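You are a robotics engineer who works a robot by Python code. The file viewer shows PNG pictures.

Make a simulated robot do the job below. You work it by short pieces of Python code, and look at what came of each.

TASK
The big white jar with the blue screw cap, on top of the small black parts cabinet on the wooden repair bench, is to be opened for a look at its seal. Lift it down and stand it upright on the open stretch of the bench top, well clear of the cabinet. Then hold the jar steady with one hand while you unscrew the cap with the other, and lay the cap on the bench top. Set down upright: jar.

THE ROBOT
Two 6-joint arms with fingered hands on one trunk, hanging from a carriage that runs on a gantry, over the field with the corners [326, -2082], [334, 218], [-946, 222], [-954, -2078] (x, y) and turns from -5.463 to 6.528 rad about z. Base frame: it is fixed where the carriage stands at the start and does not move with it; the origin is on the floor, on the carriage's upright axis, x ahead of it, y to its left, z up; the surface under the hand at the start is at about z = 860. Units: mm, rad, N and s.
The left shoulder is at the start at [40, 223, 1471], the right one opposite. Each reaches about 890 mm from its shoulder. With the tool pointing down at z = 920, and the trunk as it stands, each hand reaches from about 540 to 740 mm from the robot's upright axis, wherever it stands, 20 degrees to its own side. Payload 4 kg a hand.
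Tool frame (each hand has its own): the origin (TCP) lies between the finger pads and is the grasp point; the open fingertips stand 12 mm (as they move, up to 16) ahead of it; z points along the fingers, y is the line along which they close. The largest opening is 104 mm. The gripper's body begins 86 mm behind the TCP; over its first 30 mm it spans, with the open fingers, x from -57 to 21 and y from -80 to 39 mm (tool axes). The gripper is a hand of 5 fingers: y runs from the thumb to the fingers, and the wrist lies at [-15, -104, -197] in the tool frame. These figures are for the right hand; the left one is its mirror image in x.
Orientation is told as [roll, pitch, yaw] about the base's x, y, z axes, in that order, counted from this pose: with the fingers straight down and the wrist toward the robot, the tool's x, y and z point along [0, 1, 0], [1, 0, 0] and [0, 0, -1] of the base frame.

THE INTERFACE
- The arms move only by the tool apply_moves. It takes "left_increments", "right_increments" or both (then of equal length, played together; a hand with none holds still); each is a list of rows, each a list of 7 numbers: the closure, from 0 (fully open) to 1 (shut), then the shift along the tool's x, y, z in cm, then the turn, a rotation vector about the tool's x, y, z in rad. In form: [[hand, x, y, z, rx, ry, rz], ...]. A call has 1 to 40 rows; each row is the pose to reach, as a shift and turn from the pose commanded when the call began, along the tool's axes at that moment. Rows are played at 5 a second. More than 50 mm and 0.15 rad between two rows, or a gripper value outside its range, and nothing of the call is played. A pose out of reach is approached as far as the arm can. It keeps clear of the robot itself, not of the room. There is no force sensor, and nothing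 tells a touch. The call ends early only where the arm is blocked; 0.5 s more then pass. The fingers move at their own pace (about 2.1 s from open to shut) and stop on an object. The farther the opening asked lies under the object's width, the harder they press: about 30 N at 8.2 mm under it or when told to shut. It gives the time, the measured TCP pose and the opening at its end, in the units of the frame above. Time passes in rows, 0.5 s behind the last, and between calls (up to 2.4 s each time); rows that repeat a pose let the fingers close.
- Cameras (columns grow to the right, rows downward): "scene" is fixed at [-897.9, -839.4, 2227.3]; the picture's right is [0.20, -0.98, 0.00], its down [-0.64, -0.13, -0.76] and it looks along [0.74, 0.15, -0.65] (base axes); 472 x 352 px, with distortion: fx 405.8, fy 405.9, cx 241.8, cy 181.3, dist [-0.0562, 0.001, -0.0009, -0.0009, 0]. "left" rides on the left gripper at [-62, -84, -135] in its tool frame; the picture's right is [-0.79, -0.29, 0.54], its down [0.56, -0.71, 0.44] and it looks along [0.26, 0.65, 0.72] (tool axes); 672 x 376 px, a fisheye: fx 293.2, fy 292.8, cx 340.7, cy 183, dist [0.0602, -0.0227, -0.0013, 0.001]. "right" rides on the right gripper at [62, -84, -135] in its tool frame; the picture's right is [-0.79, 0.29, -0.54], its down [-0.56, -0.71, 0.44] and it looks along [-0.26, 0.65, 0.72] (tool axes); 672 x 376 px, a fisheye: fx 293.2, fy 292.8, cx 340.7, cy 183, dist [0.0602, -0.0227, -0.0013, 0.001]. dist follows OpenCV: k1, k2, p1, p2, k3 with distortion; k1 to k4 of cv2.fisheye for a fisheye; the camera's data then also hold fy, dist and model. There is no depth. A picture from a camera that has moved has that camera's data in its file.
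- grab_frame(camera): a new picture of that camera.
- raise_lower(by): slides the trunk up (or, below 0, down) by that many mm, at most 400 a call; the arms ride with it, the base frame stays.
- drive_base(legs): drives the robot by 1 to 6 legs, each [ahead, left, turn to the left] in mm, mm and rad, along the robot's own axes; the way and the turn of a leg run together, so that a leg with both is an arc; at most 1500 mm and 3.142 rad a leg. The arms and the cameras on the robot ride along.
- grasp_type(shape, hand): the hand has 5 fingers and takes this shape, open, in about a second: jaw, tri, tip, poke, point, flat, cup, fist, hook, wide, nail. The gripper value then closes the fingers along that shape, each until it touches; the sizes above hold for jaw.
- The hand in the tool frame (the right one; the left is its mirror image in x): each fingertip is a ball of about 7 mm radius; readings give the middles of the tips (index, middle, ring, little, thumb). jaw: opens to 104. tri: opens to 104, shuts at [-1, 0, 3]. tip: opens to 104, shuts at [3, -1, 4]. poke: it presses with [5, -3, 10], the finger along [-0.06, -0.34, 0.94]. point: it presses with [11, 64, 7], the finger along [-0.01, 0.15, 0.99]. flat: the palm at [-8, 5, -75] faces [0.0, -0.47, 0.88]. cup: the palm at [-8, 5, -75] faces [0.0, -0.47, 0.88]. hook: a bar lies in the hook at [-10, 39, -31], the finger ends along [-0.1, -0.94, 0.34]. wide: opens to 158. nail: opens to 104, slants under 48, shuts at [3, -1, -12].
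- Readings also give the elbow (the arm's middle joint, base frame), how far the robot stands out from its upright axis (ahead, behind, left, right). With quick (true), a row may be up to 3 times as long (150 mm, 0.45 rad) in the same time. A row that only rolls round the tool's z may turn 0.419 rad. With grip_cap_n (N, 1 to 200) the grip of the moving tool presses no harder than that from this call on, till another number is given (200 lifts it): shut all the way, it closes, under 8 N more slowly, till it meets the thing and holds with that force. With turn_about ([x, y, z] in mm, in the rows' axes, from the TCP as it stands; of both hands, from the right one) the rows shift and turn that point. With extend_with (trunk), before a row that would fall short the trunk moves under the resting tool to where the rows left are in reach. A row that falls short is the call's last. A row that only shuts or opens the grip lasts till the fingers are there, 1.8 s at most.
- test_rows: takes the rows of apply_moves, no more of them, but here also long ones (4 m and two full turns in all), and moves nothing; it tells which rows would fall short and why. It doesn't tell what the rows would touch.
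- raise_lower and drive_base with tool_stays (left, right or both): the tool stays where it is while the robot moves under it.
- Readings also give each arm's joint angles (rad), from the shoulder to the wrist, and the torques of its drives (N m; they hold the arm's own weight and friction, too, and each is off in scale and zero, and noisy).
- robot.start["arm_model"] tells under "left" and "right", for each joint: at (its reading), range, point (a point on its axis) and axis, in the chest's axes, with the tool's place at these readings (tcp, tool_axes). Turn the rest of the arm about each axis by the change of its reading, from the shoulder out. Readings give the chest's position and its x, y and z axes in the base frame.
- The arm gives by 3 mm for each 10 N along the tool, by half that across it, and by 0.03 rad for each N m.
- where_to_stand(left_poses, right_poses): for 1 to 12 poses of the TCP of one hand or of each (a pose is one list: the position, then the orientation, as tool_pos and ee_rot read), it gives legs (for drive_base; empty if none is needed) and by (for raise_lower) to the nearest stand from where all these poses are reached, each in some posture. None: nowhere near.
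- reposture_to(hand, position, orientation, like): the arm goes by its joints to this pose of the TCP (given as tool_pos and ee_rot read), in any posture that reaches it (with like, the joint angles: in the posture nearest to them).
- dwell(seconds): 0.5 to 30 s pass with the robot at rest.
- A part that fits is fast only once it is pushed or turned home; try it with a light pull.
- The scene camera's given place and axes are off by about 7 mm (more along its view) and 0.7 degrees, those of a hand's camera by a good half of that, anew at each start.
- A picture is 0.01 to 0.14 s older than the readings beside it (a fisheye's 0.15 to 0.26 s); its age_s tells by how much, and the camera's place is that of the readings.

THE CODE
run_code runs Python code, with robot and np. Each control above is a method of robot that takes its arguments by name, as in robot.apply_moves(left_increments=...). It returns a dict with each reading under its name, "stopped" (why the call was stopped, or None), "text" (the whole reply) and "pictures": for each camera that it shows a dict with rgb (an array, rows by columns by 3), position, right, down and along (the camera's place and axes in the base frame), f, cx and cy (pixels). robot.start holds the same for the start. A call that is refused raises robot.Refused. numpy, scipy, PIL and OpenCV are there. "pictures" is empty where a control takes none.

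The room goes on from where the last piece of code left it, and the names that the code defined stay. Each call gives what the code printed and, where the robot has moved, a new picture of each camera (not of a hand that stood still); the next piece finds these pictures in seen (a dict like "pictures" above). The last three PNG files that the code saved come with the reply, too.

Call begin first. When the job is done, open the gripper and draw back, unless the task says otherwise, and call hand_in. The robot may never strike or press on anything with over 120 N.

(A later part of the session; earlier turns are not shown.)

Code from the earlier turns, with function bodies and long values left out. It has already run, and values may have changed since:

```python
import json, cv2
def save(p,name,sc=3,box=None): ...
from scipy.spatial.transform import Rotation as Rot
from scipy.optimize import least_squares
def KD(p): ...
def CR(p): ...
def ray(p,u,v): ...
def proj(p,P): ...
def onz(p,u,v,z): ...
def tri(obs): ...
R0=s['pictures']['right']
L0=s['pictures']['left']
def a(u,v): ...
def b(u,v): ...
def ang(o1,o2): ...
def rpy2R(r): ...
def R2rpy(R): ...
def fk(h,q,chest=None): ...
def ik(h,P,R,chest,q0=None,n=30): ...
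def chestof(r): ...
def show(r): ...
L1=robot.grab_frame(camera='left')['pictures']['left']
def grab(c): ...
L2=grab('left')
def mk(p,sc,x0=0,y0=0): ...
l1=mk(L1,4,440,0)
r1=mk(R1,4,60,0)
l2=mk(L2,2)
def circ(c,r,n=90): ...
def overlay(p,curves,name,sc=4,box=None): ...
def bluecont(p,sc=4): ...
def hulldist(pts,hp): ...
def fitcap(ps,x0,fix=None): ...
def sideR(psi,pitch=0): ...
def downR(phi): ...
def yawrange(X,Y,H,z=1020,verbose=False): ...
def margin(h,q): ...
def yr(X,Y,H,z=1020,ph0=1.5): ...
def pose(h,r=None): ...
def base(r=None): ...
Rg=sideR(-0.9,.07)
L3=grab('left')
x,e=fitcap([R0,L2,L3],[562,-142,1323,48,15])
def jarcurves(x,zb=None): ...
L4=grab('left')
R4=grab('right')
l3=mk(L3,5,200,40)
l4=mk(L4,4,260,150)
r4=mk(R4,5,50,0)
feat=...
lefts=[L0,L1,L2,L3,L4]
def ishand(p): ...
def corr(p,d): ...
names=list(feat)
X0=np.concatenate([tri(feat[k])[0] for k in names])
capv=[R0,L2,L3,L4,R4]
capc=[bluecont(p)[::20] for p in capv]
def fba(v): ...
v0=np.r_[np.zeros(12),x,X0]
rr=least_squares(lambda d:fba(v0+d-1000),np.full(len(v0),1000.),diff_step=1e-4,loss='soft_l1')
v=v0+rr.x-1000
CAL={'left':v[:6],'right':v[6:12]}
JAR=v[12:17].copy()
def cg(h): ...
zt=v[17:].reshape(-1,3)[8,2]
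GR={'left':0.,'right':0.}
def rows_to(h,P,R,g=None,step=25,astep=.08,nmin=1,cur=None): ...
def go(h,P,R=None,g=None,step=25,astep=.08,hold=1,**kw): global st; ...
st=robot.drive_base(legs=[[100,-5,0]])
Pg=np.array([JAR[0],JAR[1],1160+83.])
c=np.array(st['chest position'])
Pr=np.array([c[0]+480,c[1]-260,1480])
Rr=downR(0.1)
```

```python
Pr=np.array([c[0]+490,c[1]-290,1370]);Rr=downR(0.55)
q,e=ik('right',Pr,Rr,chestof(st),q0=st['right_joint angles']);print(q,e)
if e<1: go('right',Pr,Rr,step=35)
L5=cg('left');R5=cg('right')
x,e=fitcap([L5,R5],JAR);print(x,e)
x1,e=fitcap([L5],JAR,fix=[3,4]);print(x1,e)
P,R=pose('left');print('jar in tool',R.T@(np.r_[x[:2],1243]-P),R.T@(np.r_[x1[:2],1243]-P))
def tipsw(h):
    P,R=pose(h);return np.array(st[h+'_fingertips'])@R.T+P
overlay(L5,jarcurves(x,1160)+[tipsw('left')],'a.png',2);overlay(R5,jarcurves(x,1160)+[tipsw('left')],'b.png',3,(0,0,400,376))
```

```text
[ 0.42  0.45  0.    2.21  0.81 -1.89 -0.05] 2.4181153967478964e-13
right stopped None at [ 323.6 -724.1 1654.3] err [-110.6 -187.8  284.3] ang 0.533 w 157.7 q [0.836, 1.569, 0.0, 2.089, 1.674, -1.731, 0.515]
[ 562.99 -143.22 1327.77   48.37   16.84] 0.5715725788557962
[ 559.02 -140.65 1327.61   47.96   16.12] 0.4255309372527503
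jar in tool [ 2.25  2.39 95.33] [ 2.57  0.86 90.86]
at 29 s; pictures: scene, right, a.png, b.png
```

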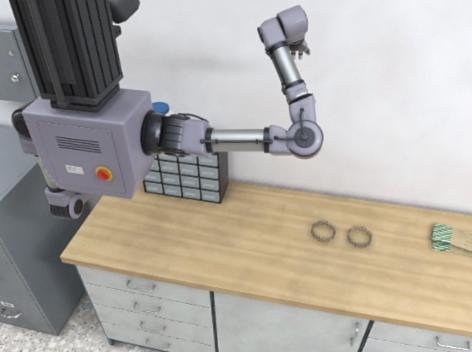

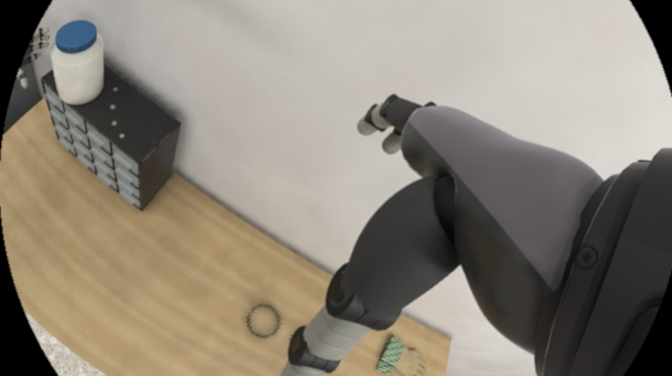

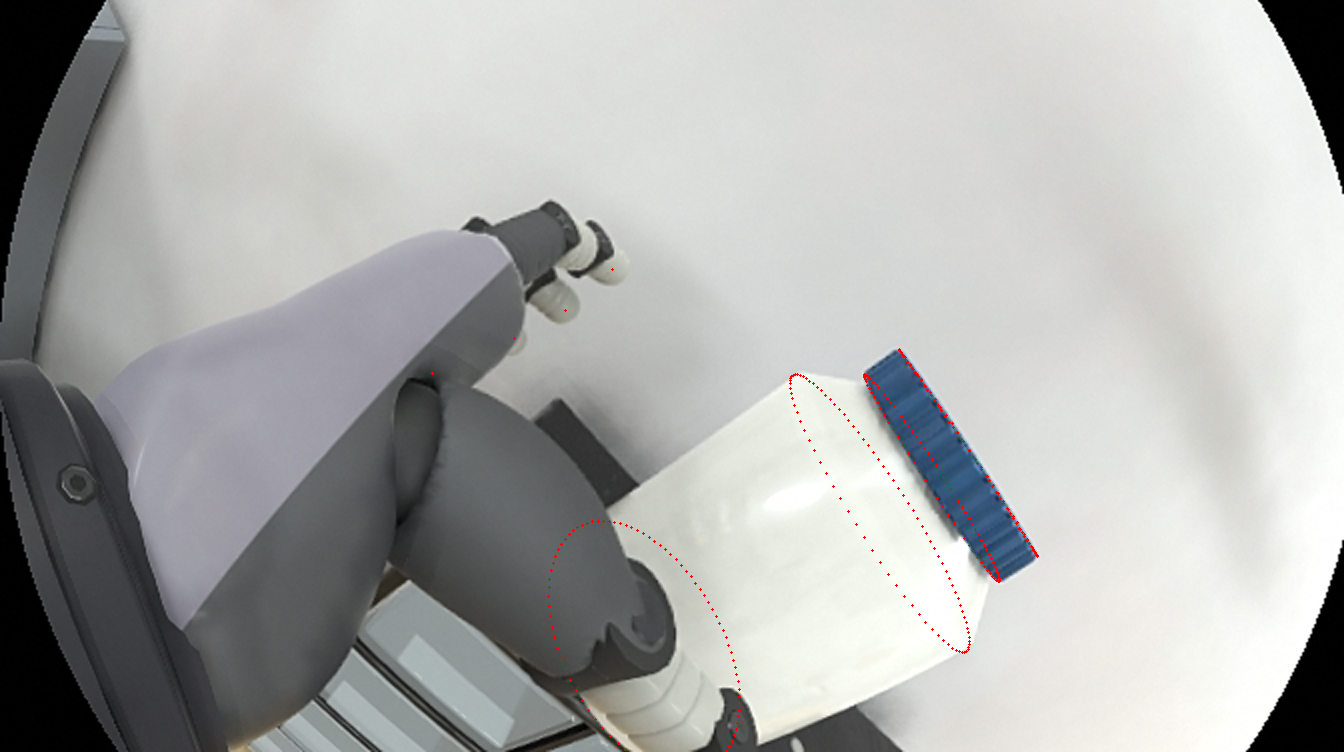

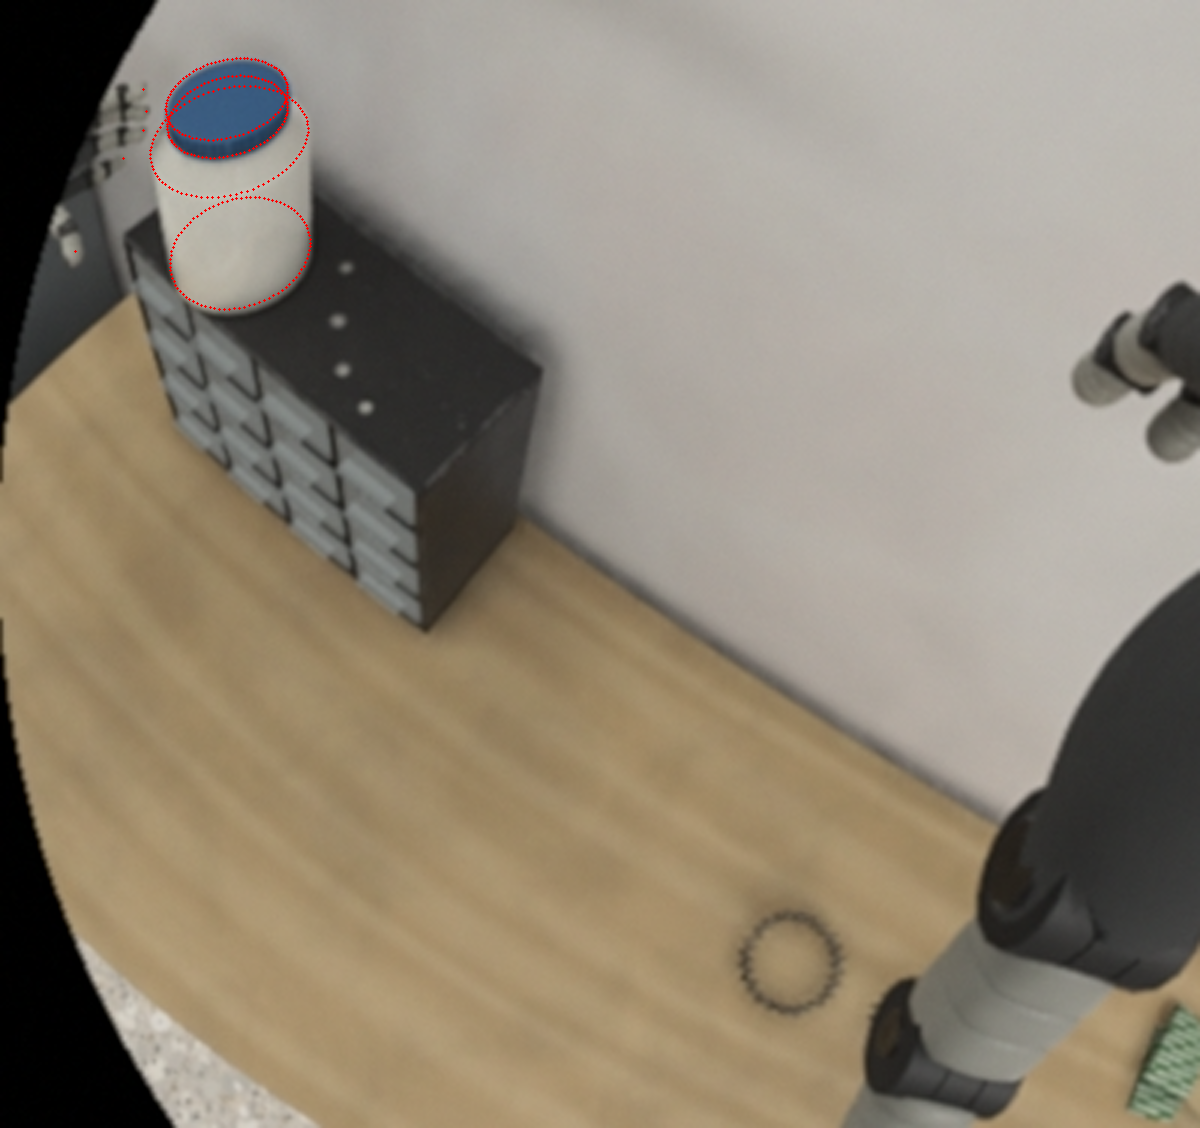

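```python
print(st['text'][:900]); print(robot.test_rows(right_increments=rows_to('right',Pr,Rr,step=35))['text'])
```

```text
t: 28.7
left_tool_pos: [502.4, -70.1, 1251.9]
left_ee_rot: [-1.501, 0.002, 0.667]
left_grip_width: 157.4
left_shape: wide
left_fingertips: [[-13.3, 85.1, -17.4], [10.8, 85.9, -15.6], [33.2, 86.4, -19.9], [59.3, 77.2, -38.4], [0.1, -85.4, -15.4]]
left_joint angles: [-0.099, -0.003, 0.0, 1.888, 0.759, -0.375, 0.789]
left_joint torques: [7.7, 2.33, -1.34, 7.6, -0.17, 0.83, -0.17]
left_elbow: [-20.8, -23.4, 1256.6]
right_tool_pos: [323.6, -724.1, 1654.3]
right_ee_rot: [0.003, 0.001, 0.017]
right_grip_width: 157.7
right_shape: wide
right_fingertips: [[14.6, 85.4, -17.8], [-9.9, 85.7, -16.1], [-33.7, 86.6, -20.0], [-59.9, 77.9, -40.3], [1.1, -84.8, -13.8]]
right_joint angles: [0.836, 1.569, 0.0, 2.089, 1.674, -1.731, 0.515]
right_joint torques: [5.83, 9.67, -0.09, -1.01, -1.07, 0.6, 0.02]
right_elbow: [4.8, -813.9, 1624.8]
right hand out of reach, approached as far as the arm can: row 1 (row 1
right hand would fall short: row 1, 2, 3, 4, 5, 6, 7 (row 1: the arm can't take that pose from this posture; short by 22.0 mm and 0.035 rad; another posture of the arm reaches the last pose; with extend_with the robot looks for a place from which the rows are in reach)
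right fingertips at the last pose, as now bent (base frame): [[500.0, -481.0, 1386.0], [513.0, -501.0, 1385.0], [526.0, -521.0, 1389.0], [532.0, -548.0, 1409.0], [361.0, -581.0, 1383.0]]
at 29 s; pictures: scene
```

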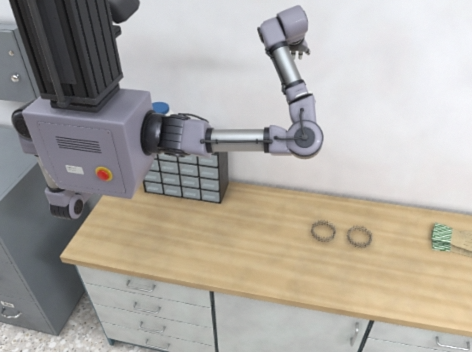

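```python
q0=np.array(st['right_joint angles']);q1,e=ik('right',Pr,Rr,chestof(st),q0=q0)
path=np.array([fk('right',q0+(q1-q0)*t,chestof(st))[0] for t in np.linspace(0,1,9)]);print(path)
if path[:,0].max()<500 and path[:,2].min()>1340:
    st=robot.reposture_to(hand='right',position=Pr.tolist(),orientation=R2rpy(Rr).tolist(),like=q1.tolist());show(st);print(st['right_joint angles'])
R5=cg('right')
x,e=fitcap([L5,R5],JAR);print(x,e)
P,R=pose('left');print('jar in tool',R.T@(np.r_[x[:2],1243]-P))
overlay(R5,jarcurves(x,1160)+[tipsw('left')],'b.png',3,(0,0,400,376))
```

```text
[[ 324.37 -723.69 1653.43]
 [ 353.93 -712.31 1616.88]
 [ 379.58 -696.46 1579.28]
 [ 400.83 -676.56 1541.34]
 [ 417.32 -653.13 1503.78]
 [ 428.88 -626.77 1467.27]
 [ 435.47 -598.09 1432.45]
 [ 437.17 -567.73 1399.87]
 [ 434.2  -536.3  1370.  ]]
stopped None; t 31.2; left_tool_pos [502.4, -70.2, 1251.9]; left_ee_rot [-1.501, 0.002, 0.667]; left_grip_width 157.4; right_tool_pos [434.8, -536.1, 1370.7]; right_ee_rot [0.001, 0.002, 0.549]; right_grip_width 157.7; robot x, y, heading [-50.5, -248.4, 0.003]; chest position [-55.8, -246.3, 1599.7]; 
[0.421, 0.447, 0.0, 2.206, 0.81, -1.885, -0.052]
Traceback (most recent call last):
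  File "code20", line 7, in <module>
    x,e=fitcap([L5,R5],JAR);print(x,e)
        ~~~~~~^^^^^^^^^^^^^
  File "code7", line 22, in fitcap
    cs=[bluecont(p)[::8] for p in ps]
        ~~~~~~~~^^^
  File "code7", line 16, in bluecont
    c=max(cs,key=cv2.contourArea)[:,0].astype(float)
      ~~~^^^^^^^^^^^^^^^^^^^^^^^^
ValueError: max() iterable argument is empty
at 31 s; pictures: scene, right
```

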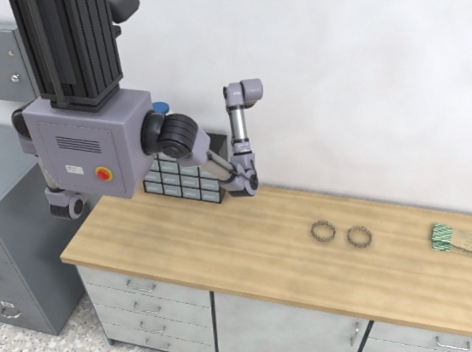

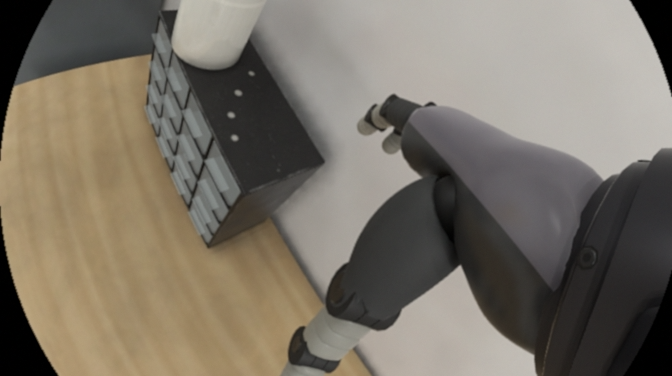

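```python
Rr2=Rot.from_rotvec(np.array(R5['right'])*0.42).as_matrix()@Rr
Pr2=Pr+[0,40,30]
q1,e=ik('right',Pr2,Rr2,chestof(st),q0=st['right_joint angles']);print(q1,e,Rr2[:,2])
if e<1: go('right',Pr2,Rr2)
R6=cg('right')
x,e=fitcap([L5,R6],JAR);print(x,e)
P,R=pose('left');print('jar in tool',R.T@(np.r_[x[:2],1243]-P))
overlay(R6,jarcurves(x,1160)+[tipsw('left')],'b.png',3,(0,0,400,376))
```

```text
[ 0.28  0.75  0.    2.26  1.26 -1.31 -0.09] 1.7392739663586774e-13 [ 0.18  0.29 -0.94]
right stopped None at [ 433.  -496.6 1399.6] err [-1.2 -0.3 -0.4] ang 0.001 w 157.7 q [0.272, 0.757, 0.0, 2.257, 1.264, -1.307, -0.089]
[ 565.1  -144.31 1327.75   48.66   16.93] 0.7307915826339983
jar in tool [ 2.1   3.45 97.55]
at 33 s; pictures: scene, right, b.png
```

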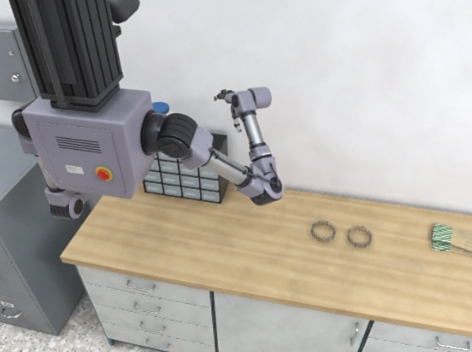

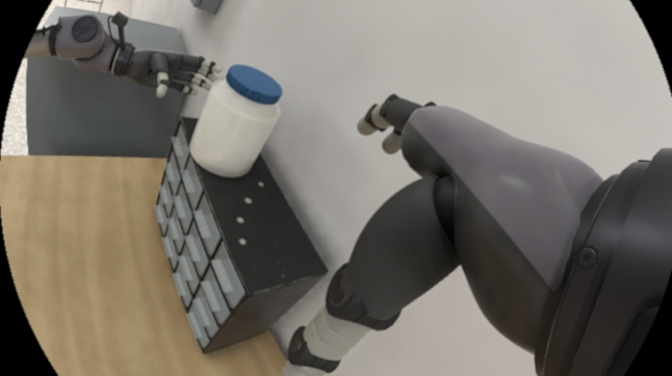

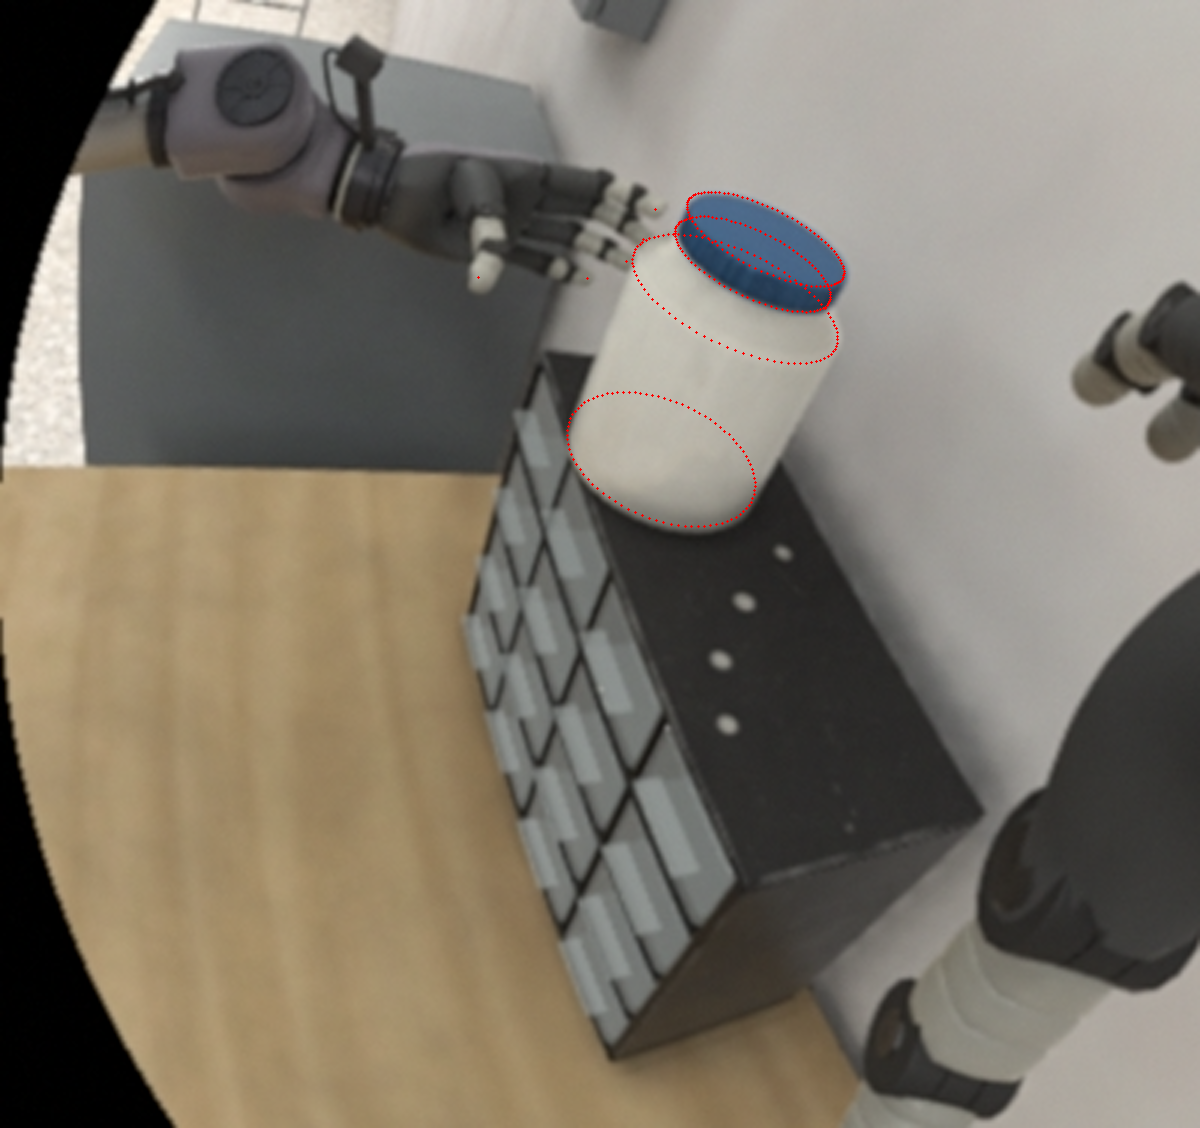

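```python
Pg=np.array([564.3,-144.5,1243.])
go('left',Pg-20*Rg[:,2]+1*Rg[:,1],Rg,step=12)
L7=cg('left');R7=cg('right')
x,e=fitcap([R7],[565.1,-144.3,1327.8,48.66,16.9],fix=[2,3,4]);print(x,e)
x,e=fitcap([R6],[565.1,-144.3,1327.8,48.66,16.9],fix=[2,3,4]);print(x,e)
x,e=fitcap([L7,R7],JAR);print(x,e)
P,R=pose('left');print('jar in tool',R.T@(np.r_[x[:2],1243]-P),st['left_fingertips'],st['left_joint torques'])
overlay(L7,jarcurves(x,1160)+[tipsw('left')],'a.png',2);overlay(R7,jarcurves(x,1160)+[tipsw('left')],'b.png',5,(60,10,310,200))
```

```text
left stopped None at [ 552.5 -126.2 1244.3] err [-0.18  2.05 -0.1 ] ang 0.007 w 157.4 q [0.047, -0.169, 0.0, 1.705, 0.695, -0.358, 0.681]
[ 567.15 -144.58 1327.8    48.66   16.9 ] 1.1564269674678291
[ 567.74 -143.21 1327.8    48.66   16.9 ] 1.0453506417404193
[ 563.97 -146.51 1325.81   49.04   17.13] 0.9684242464969839
jar in tool [-0.33 -3.81 23.05] [[-13.3, 85.1, -17.4], [10.8, 85.9, -15.6], [33.2, 86.4, -19.9], [59.3, 77.2, -38.4], [0.1, -85.4, -15.4]] [10.88, -1.18, -1.3, 7.12, -0.28, 0.81, -0.19]
at 35 s; pictures: scene, left, a.png, b.png
```

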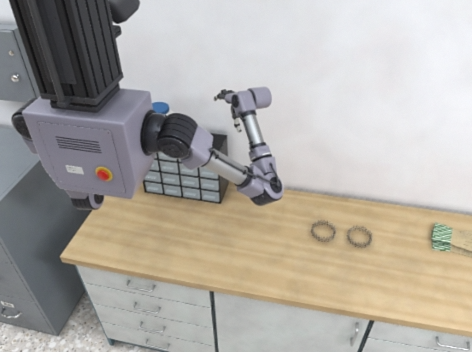

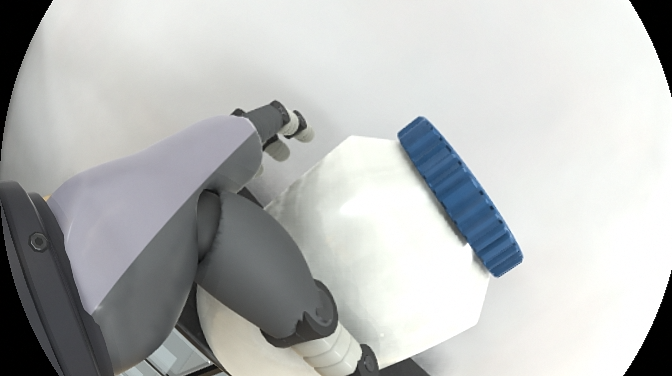

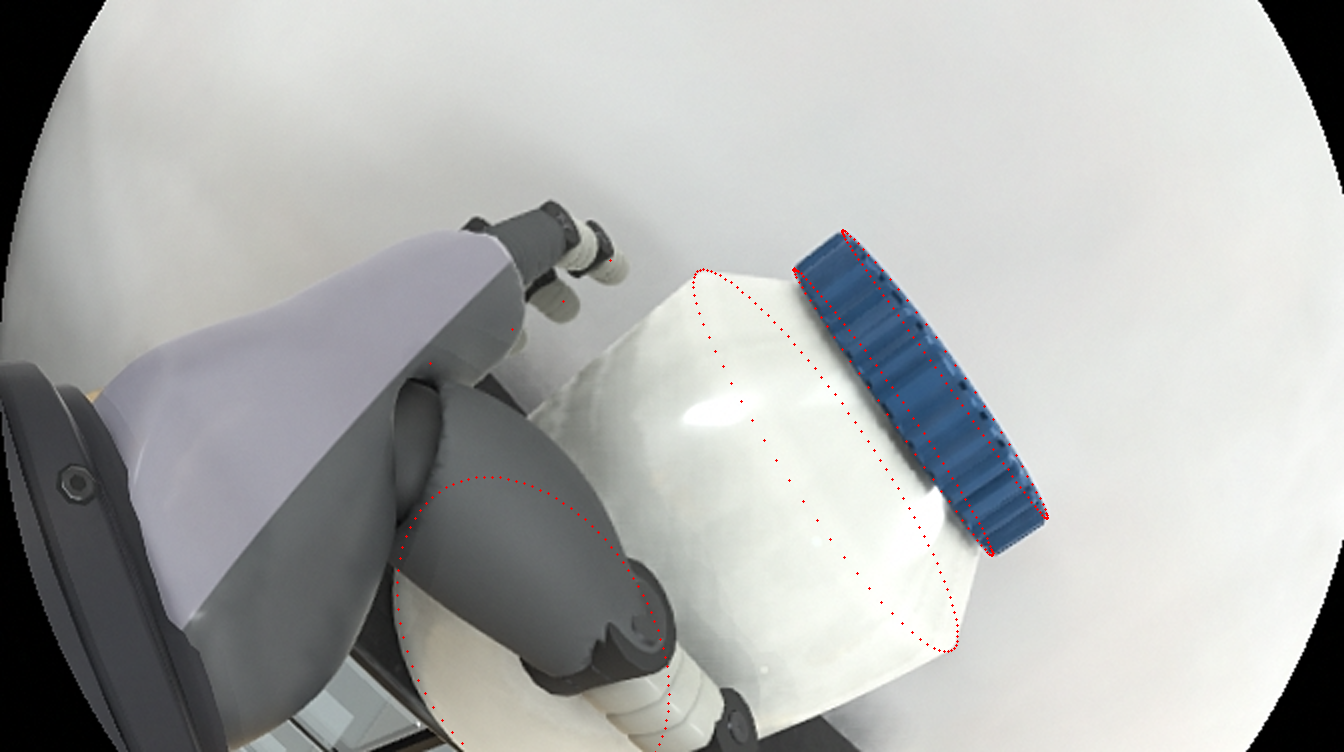

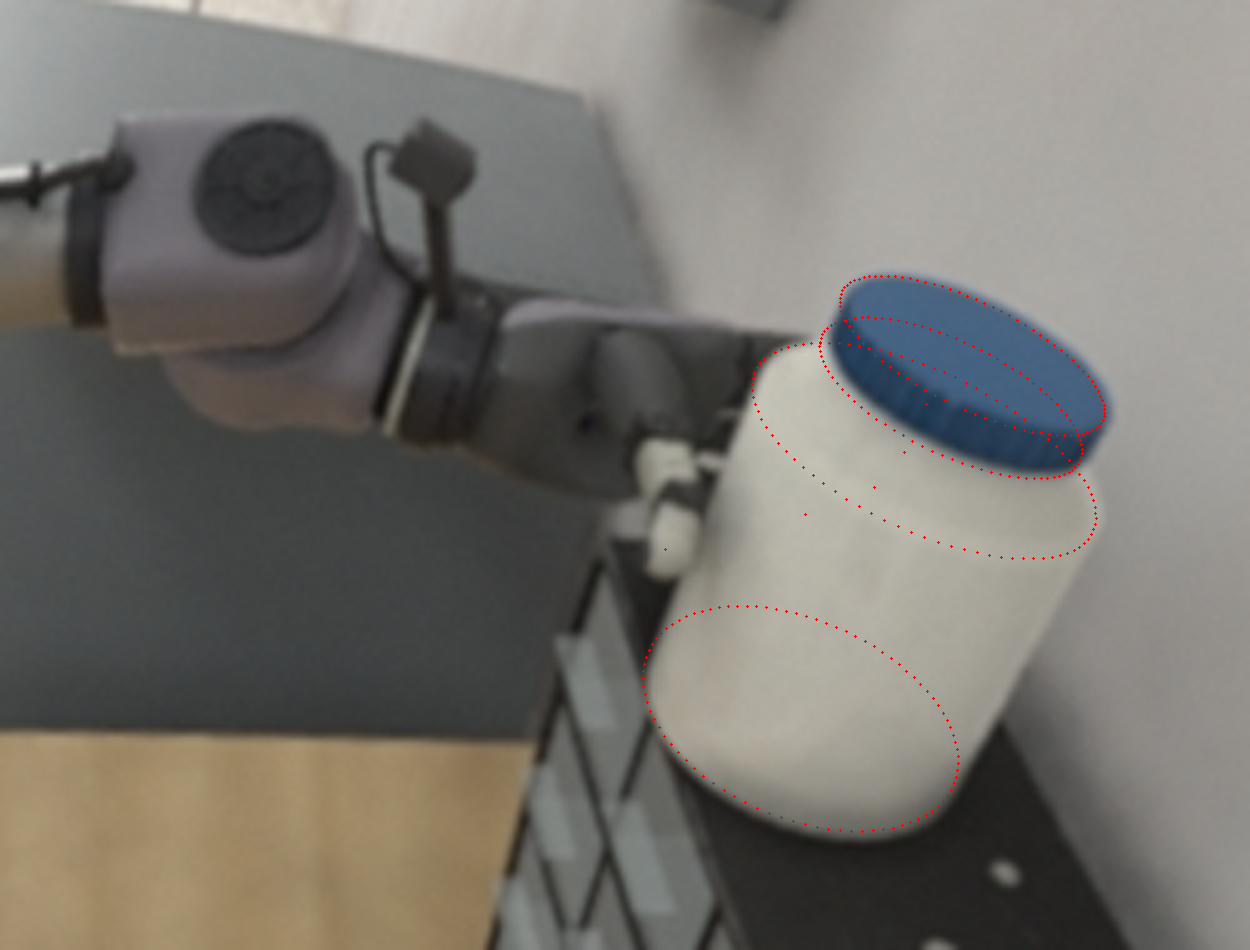

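```python
def rel(h,dw=(0,0,0),g=None,n=2,hold=1,rv=(0,0,0),**kw):
    global st
    P,R=pose(h);d=R.T@np.array(dw,float)/10;w=R.T@np.array(rv,float);g=GR[h] if g is None else g;GR[h]=g
    rows=[[float(g),*map(float,d*k/n),*map(float,w*k/n)] for k in range(1,n+1)];rows+=[rows[-1]]*hold
    st=robot.apply_moves(**{h+'_increments':rows},**kw)
    print(h,st['stopped'],'at',st[h+'_tool_pos'],st[h+'_ee_rot'],'w',st[h+'_grip_width'],'tq',st[h+'_joint torques'], 'SHORT' if 'out of reach' in st['text'] else '')
    return st
zh=np.array([np.cos(-.9),np.sin(-.9),0])
for d in (16,5,4):
    rel('left',zh*d,n=3)
    p=cg('right');x,e=fitcap([p],[565.1,-144.3,1327.8,48.66,16.9],fix=[2,3,4]);print(x,e)
save(p,'b.png',5,(60,10,310,200))
```

```text
left None at [560.8, -138.8, 1243.1] [-1.501, 0.003, 0.674] w 157.6 tq [11.98, -1.94, -1.3, 6.76, -0.05, 0.83, -0.25] 
[ 567.47 -144.76 1327.8    48.66   16.9 ] 1.131145889585741
left None at [561.5, -140.7, 1243.9] [-1.501, 0.001, 0.674] w 157.5 tq [12.46, -2.13, -1.31, 7.51, -0.15, 0.92, -0.14] 
[ 568.65 -145.83 1327.8    48.66   16.9 ] 1.1735017038767315
left None at [561.5, -140.8, 1243.9] [-1.501, 0.001, 0.674] w 157.6 tq [12.32, -1.71, -1.38, 7.79, -0.06, 0.9, -0.16] SHORT
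[ 568.62 -145.4  1327.8    48.66   16.9 ] 1.1806727972610715
at 37 s; pictures: scene, left, b.png
```

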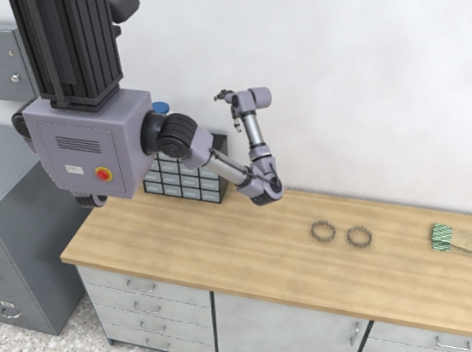

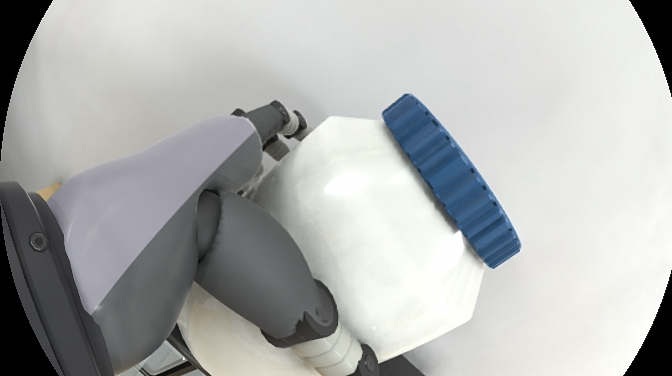

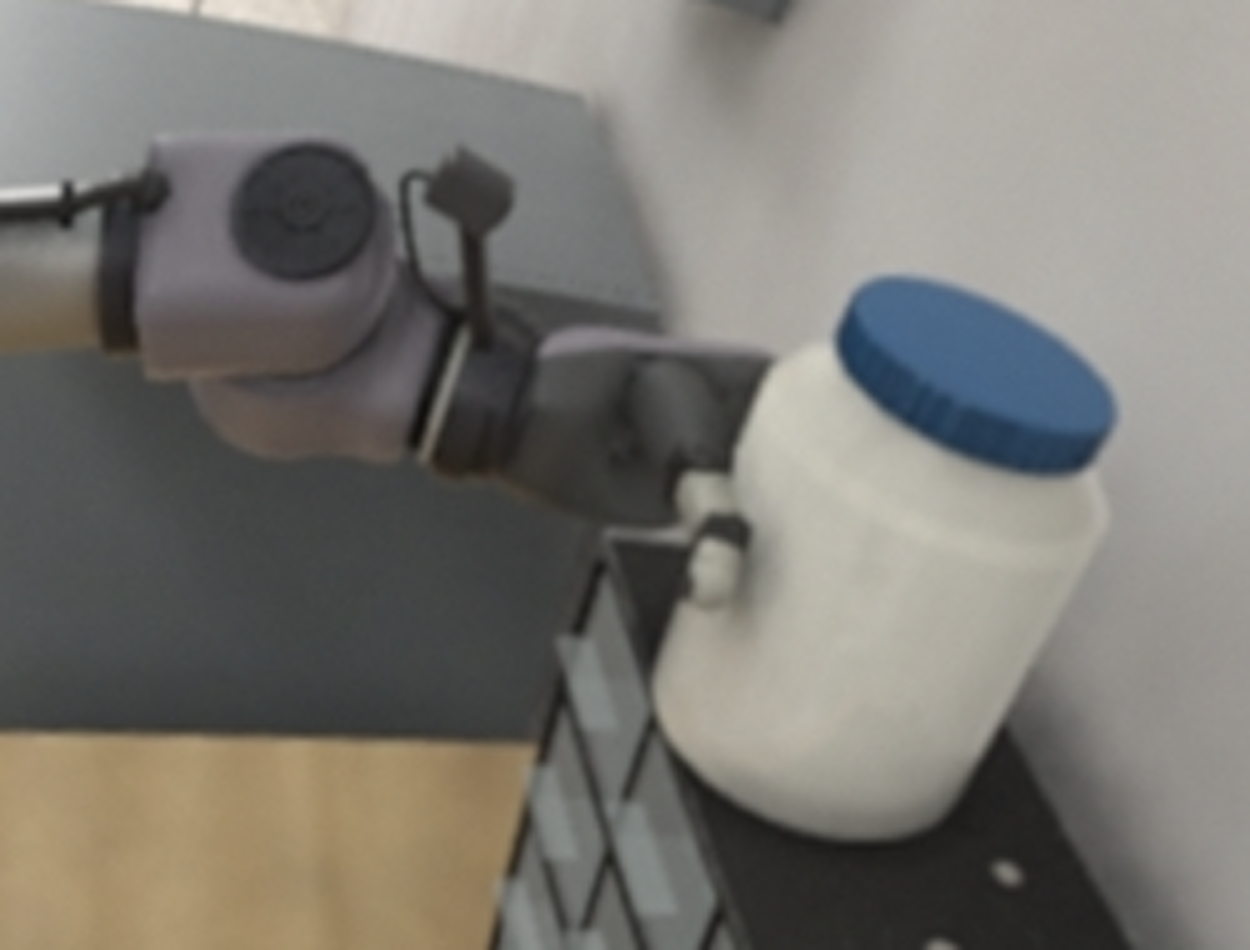

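```python
print(st['text'][900:]);print(st['left_joint angles'],st['left_elbow'])
for q in (R6,R7,p):
    c_=bluecont(q); g=cv2.cvtColor(q['rgb'],cv2.COLOR_RGB2GRAY).astype(float); w=np.clip(g[195:207,242:254]-70,0,None); yy,xx=np.mgrid[195:207,242:254]
    print(c_.mean(0),c_.min(0),c_.max(0),(w*xx).sum()/w.sum(),(w*yy).sum()/w.sum())
L8=cg('left');x,e=fitcap([L8],[564,-146,1326,49.04,17.13],fix=[3,4]);print(x,e)
P,R=pose('left');print('jar in tool',R.T@(np.r_[x[:2],1243]-P))
print(robot.test_rows(left_increments=[[0,0,0,.5,0,0,0]])['text'])
print(robot.test_rows(left_increments=[[0,-2,0,0,0,0,0]])['text'])
```

```text
.84, -0.02, 4.02, -0.49, 0.97, -0.01]
right_elbow: [81.0, -705.5, 1368.0]
left joints allow a turn about the tool's z of: [0.0, 0.0]
trunk travel left (down, up): [-774.0, 26.0]
robot x, y, heading: [-50.5, -248.4, 0.003]
stands out: [685.0, 94.0, 288.0, 539.0]
chest position: [-56.1, -246.2, 1599.6]
chest axes: [[1.0, -0.0001, -0.0004], [0.0001, 1.0, 0.0001], [0.0004, -0.0001, 1.0]]
[0.079, -0.201, 0.0, 1.663, 0.684, -0.349, 0.658] [41.4, -90.9, 1265.1]
[253.05  84.05] [226.38  65.12] [280.62 102.88] 247.69208633093524 200.26546762589928
[253.08  84.39] [226.38  65.62] [280.62 103.12] 247.7967213114754 200.65573770491804
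[254.05  84.71] [227.38  65.88] [281.62 103.38] 248.16826568265682 200.6309963099631
[ 565.54 -147.08 1326.7    49.04   17.13] 0.4875931780036261
jar in tool [ 0.38 -0.76  7.47]
left hand would fall short: row 1 (row 1: the arm would meet the robot's body; short by 5.0 mm and 0.0 rad; another posture of the arm reaches the last pose; with extend_with the robot looks for a place from which the rows are in reach)
left fingertips at the last pose, as now bent (base frame): [[623.0, -80.0, 1258.0], [623.0, -78.0, 1234.0], [620.0, -74.0, 1210.0], [600.0, -63.0, 1186.0], [491.0, -187.0, 1244.0]]
left hand would fall short: row 1 (row 1: the arm would meet the robot's body; short by 20.0 mm and 0.0 rad; another posture of the arm reaches the last pose; with extend_with the robot looks for a place from which the rows are in reach)
left fingertips at the last pose, as now bent (base frame): [[621.0, -77.0, 1278.0], [621.0, -76.0, 1254.0], [618.0, -71.0, 1231.0], [598.0, -61.0, 1206.0], [489.0, -184.0, 1264.0]]
at 37 s; pictures: scene
```

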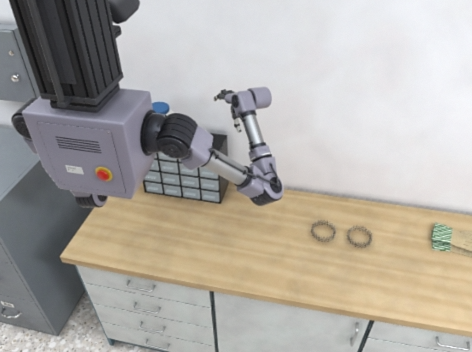

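```python
rel('left',-zh*25,n=3)
st=robot.drive_base(legs=[[-20,-70,0]],tool_stays='left');show(st);print(st['left_joint angles'])
R8=cg('right');L8=cg('left')
x,e=fitcap([L8],[564,-146,1326,49.04,17.13],fix=[3,4]);print(x,e)
P,R=pose('left');print('jar in tool',R.T@(np.r_[x[:2],1243]-P))
print(robot.test_rows(left_increments=[[0,0,0,4.5,0,0,0],[0,-3,0,4.5,0,0,0]])['text'])
```

```text
left None at [548.3, -122.0, 1245.4] [-1.5, 0.0, 0.678] w 157.4 tq [10.07, -0.17, -1.45, 7.66, -0.11, 0.67, -0.13] 
stopped None; t 40.4; left_tool_pos [547.4, -122.4, 1244.5]; left_ee_rot [-1.5, 0.0, 0.678]; left_grip_width 157.4; right_tool_pos [412.6, -566.8, 1399.8]; right_ee_rot [0.084, -0.342, 0.766]; right_grip_width 157.7; robot x, y, heading [-75.8, -315.2, 0.002]; chest position [-76.3, -316.1, 1600.7]; 
[0.091, 0.049, 0.0, 1.662, 0.857, -0.339, 0.737]
[ 566.07 -145.35 1327.69   49.04   17.13] 0.40657504413802265
jar in tool [-0.6   0.15 29.62]
every row is in reach
left fingertips at the last pose, as now bent (base frame): [[633.0, -93.0, 1286.0], [633.0, -91.0, 1262.0], [630.0, -87.0, 1238.0], [610.0, -77.0, 1214.0], [501.0, -200.0, 1272.0]]
at 40 s; pictures: scene, right, left
```

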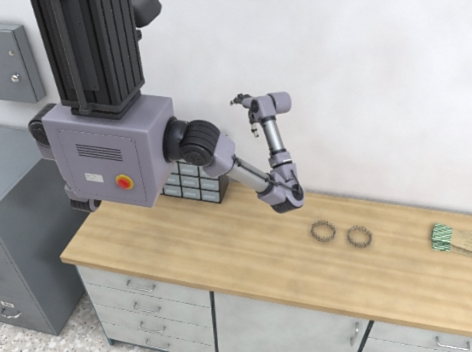

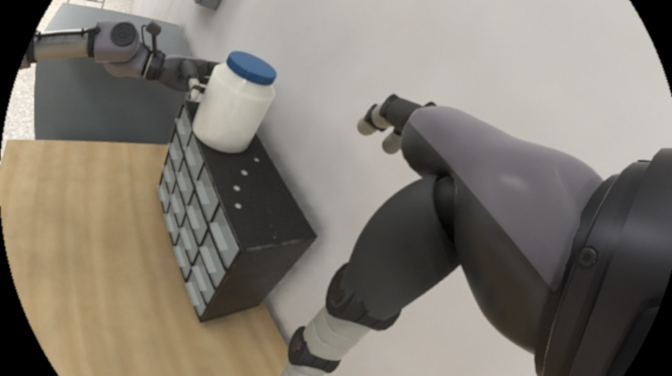

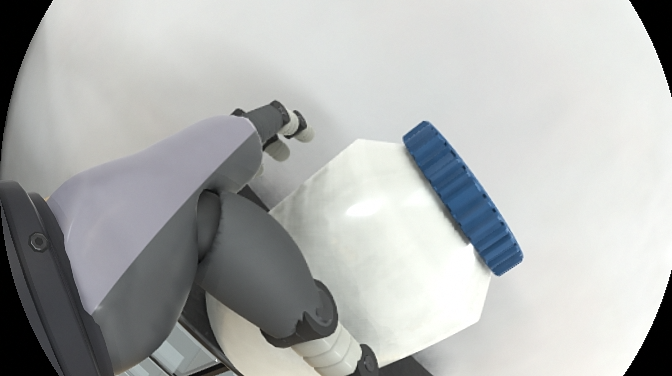

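```python
def capcen(q):
    im=q['rgb'].astype(float);w=np.clip((im[...,2]-im[...,0]-12)/25,0,1);c_=bluecont(q);lo=(c_.min(0)-4).astype(int).clip(0);hi=(c_.max(0)+5).astype(int)
    w=w[lo[1]:hi[1],lo[0]:hi[0]];yy,xx=np.mgrid[lo[1]:lo[1]+w.shape[0],lo[0]:lo[0]+w.shape[1]];return np.array([(w*xx).sum(),(w*yy).sum()])/w.sum()
c0=capcen(grab('right'));print(c0)
for d in (18,3,3,3,3,3):
    rel('left',zh*d,n=3 if d>5 else 1)
    c1=capcen(grab('right'));L9=cg('left');x,e=fitcap([L9],[564,-146,1326,49.04,17.13],fix=[3,4]);P,R=pose('left')
    print('   shift px',c1-c0,'jar',x[:3],'in tool',R.T@(np.r_[x[:2],1243]-P))
    if np.linalg.norm(c1-c0)>.7: break
```

```text
[250.92  67.48]
left None at [557.7, -135.9, 1244.2] [-1.5, 0.0, 0.678] w 157.4 tq [11.93, 1.7, -1.36, 7.23, -0.36, 0.73, -0.11] 
   shift px [-0.08 -0.02] jar [ 566.41 -147.98 1327.38] in tool [ 0.15 -0.79 14.91]
left None at [561.0, -138.4, 1244.2] [-1.5, 0.0, 0.678] w 157.4 tq [12.24, 1.84, -1.45, 7.32, -0.2, 0.88, -0.23] 
   shift px [-0.03  0.08] jar [ 564.94 -148.41 1326.95] in tool [ 0.47 -3.2  10.33]
left None at [561.3, -140.8, 1243.3] [-1.5, 0.0, 0.677] w 157.5 tq [12.55, 2.11, -1.43, 8.05, -0.14, 0.83, -0.19] 
   shift px [0.13 0.02] jar [ 565.21 -147.03 1328.69] in tool [-0.22 -0.85  7.31]
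left None at [562.2, -143.0, 1244.1] [-1.502, 0.0, 0.677] w 157.8 tq [13.46, 1.01, -1.42, 7.5, -0.13, 0.83, -0.19] 
   shift px [0.17 0.06] jar [ 565.18 -146.07 1326.97] in tool [0.8  0.41 4.33]
left None at [563.8, -144.2, 1244.0] [-1.502, 0.002, 0.673] w 157.8 tq [13.57, 0.66, -1.37, 6.98, -0.27, 0.72, -0.16] 
   shift px [0.99 0.37] jar [ 565.57 -147.62 1328.8 ] in tool [ 0.74 -0.75  3.84]
at 44 s; pictures: scene, left
```

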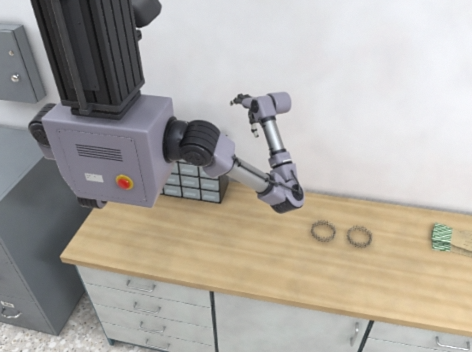

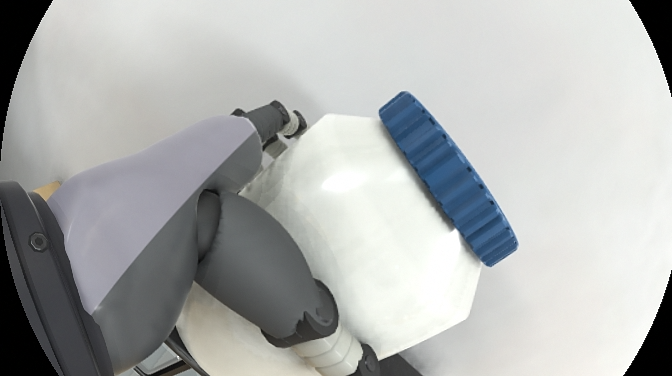

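```python
def jarintool(p=None):
    p=p or cg('left');P,R=pose('left');x,e=fitcap([p],[P[0],P[1],P[2]+84,49.04,17.13],fix=[3,4]);return x[:3],R.T@(x[:3]-P),round(e,2)
for g in (.14,.2,.3,1):
    rel('left',g=g,n=2,hold=2)
    print('   ',st['left_fingertips'],capcen(grab('right'))-c0,*jarintool())
tq0=np.array(st['left_joint torques'])
save(grab('right'),'b.png',5,(60,10,310,200))
```

```text
left None at [564.3, -144.7, 1242.6] [-1.502, 0.001, 0.674] w 146.3 tq [13.26, 1.26, -1.09, 7.1, -0.31, 0.93, -0.15] 
    [[-12.8, 73.7, -7.9], [10.2, 76.7, -8.7], [32.8, 73.9, -7.6], [56.9, 66.8, -27.1], [-0.9, -82.9, -13.2]] [1.74 0.58] [ 566.28 -147.23 1326.18] [-83.61  -0.11  -2.54] 0.48
left None at [564.4, -144.8, 1242.6] [-1.502, 0.001, 0.674] w 146.2 tq [13.21, 1.66, -1.45, 7.31, -0.27, 0.93, -0.18] 
    [[-12.8, 73.7, -7.9], [10.2, 76.7, -8.7], [32.8, 73.9, -7.6], [56.9, 66.8, -27.1], [-0.9, -82.9, -13.2]] [1.79 0.6 ] [ 566.36 -147.28 1326.19] [-83.61  -0.1   -2.6 ] 0.48
left None at [564.5, -144.9, 1242.6] [-1.502, 0.001, 0.674] w 146.2 tq [13.21, 1.52, -1.39, 7.29, -0.28, 0.92, -0.2] 
    [[-12.8, 73.7, -7.9], [10.2, 76.7, -8.7], [32.8, 73.9, -7.6], [56.9, 66.8, -27.1], [-0.9, -82.9, -13.2]] [1.87 0.63] [ 566.59 -147.25 1326.19] [-83.61   0.09  -2.61] 0.48
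left None at [564.5, -144.9, 1242.6] [-1.502, 0.001, 0.674] w 146.1 tq [13.21, 1.62, -1.27, 7.41, -0.3, 0.92, -0.17] 
    [[-12.8, 73.7, -7.9], [10.2, 76.7, -8.7], [32.8, 73.9, -7.6], [56.9, 66.8, -27.1], [-0.9, -82.9, -13.2]] [1.9  0.63] [ 566.61 -147.32 1326.2 ] [-83.62   0.05  -2.55] 0.51
at 73 s; pictures: scene, left, b.png
```

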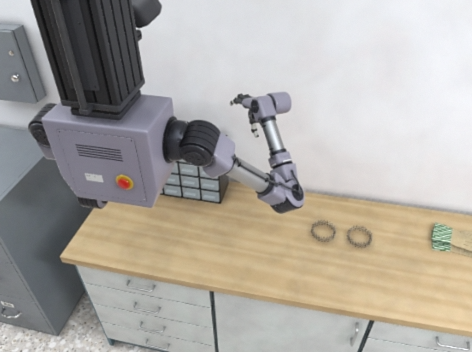

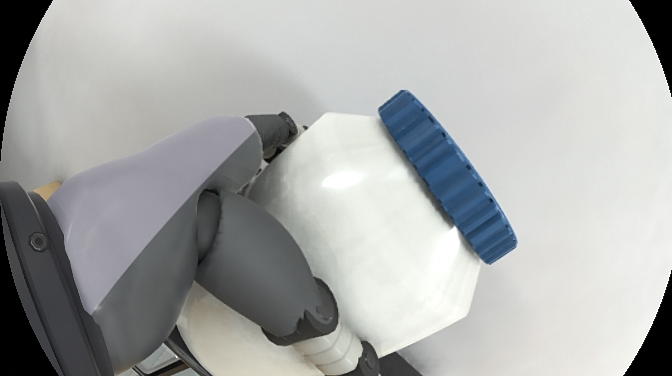

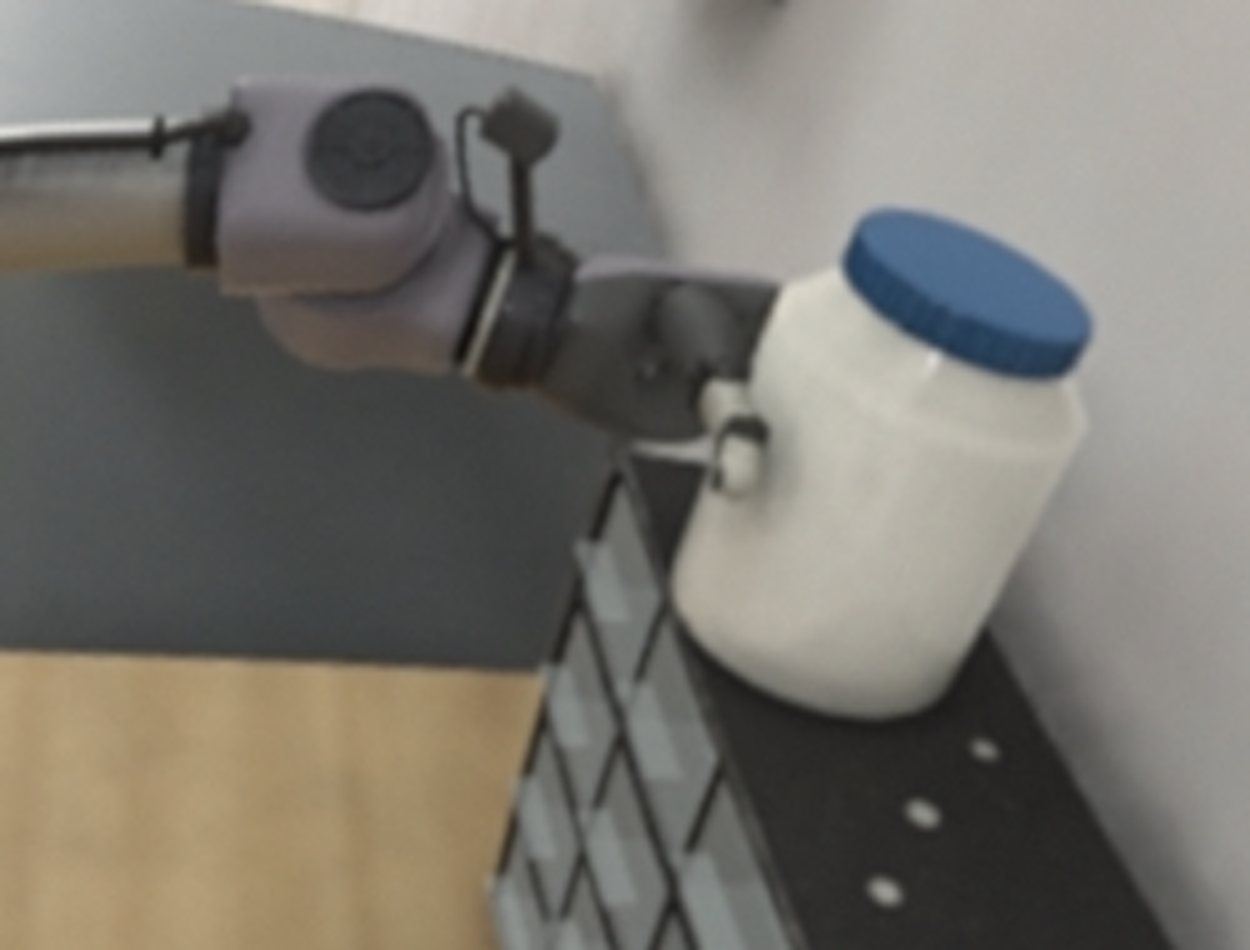

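```python
print(st['text'][-500:])
yh=np.array([np.sin(.9),np.cos(.9),0])
rel('left',g=0,n=2,hold=2)
print(capcen(grab('right'))-c0)
rel('left',-zh*14,n=2)
rel('left',-yh*12,n=2)
c0=capcen(grab('right'))
def jarxy(p=None):
    x,t,e=jarintool(p);P,R=pose('left');return x, R.T@(np.r_[x[:2],P[2]]-P),e
print(*jarxy())
for d in (5,3,3,3,3,3):
    rel('left',zh*d,n=1)
    c1=capcen(grab('right'));print('   shift px',c1-c0,*jarxy())
    if np.linalg.norm(c1-c0)>.45: break
```

```text
.1, -84.8, -13.8]]
right_joint angles: [0.272, 0.757, 0.0, 2.257, 1.262, -1.307, -0.089]
right_joint torques: [10.14, 8.95, -0.2, 4.25, -0.52, 0.96, -0.03]
right_elbow: [58.8, -773.7, 1367.3]
left joints allow a turn about the tool's z of: [0.0, -2.967]
trunk travel left (down, up): [-774.0, 26.0]
robot x, y, heading: [-75.8, -315.3, 0.002]
stands out: [706.0, 94.0, 315.0, 539.0]
chest position: [-76.6, -316.2, 1600.7]
chest axes: [[1.0, -0.0001, -0.0005], [0.0001, 1.0, 0.0], [0.0005, 0.0, 1.0]]
left None at [565.3, -146.0, 1243.1] [-1.502, -0.001, 0.674] w 158.0 tq [12.61, 1.24, -1.14, 7.43, -0.32, 0.81, -0.14] 
[1.86 0.74]
left None at [557.0, -135.6, 1243.8] [-1.502, -0.001, 0.676] w 157.9 tq [12.04, 2.25, -1.22, 7.33, -0.2, 0.79, -0.2] 
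left None at [547.4, -142.1, 1245.5] [-1.502, 0.001, 0.676] w 157.7 tq [10.98, 1.47, -1.32, 7.77, -0.29, 0.75, -0.17] 
[ 566.5  -148.61 1328.02] [-1.18 10.83 16.99] 0.42
left None at [550.6, -146.4, 1244.3] [-1.504, -0.001, 0.676] w 157.7 tq [11.18, 1.55, -1.31, 7.41, -0.34, 0.79, -0.18] 
   shift px [0.05 0.  ] [ 570.16 -150.36 1327.  ] [-1.01 12.78 15.29] 0.44
left None at [553.1, -149.7, 1244.6] [-1.502, -0.001, 0.676] w 157.7 tq [11.5, 1.32, -1.33, 7.46, -0.35, 0.83, -0.19] 
   shift px [-0.03 -0.01] [ 570.52 -150.44 1327.59] [-0.78 13.12 11.44] 0.47
left None at [553.1, -149.9, 1244.6] [-1.502, 0.001, 0.676] w 157.7 tq [11.99, 1.84, -1.12, 7.41, -0.18, 0.88, -0.22] 
   shift px [-0.08 -0.08] [ 568.05 -147.93 1325.98] [-0.55 12.9   7.8 ] 0.49
left None at [556.1, -151.8, 1243.4] [-1.502, -0.001, 0.676] w 157.7 tq [11.93, 1.09, -1.39, 7.26, -0.22, 0.82, -0.17] 
   shift px [-0.12 -0.09] [ 568.79 -148.6  1327.75] [-0.36 11.9   5.43] 0.49
left None at [558.9, -154.8, 1244.6] [-1.502, -0.001, 0.676] w 157.7 tq [11.15, 0.78, -1.3, 7.84, -0.32, 0.7, -0.15] 
   shift px [-0.07 -0.11] [ 569.15 -147.45 1328.33] [-0.03 12.59  0.68] 0.5
left None at [560.7, -157.2, 1244.1] [-1.502, -0.001, 0.676] w 158.0 tq [12.29, 0.4, -1.18, 7.28, -0.21, 0.7, -0.22] 
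   shift px [-0.04 -0.03] [ 568.99 -148.41 1327.37] [ 0.13 11.97 -1.67] 0.47
at 82 s; pictures: scene, left
```

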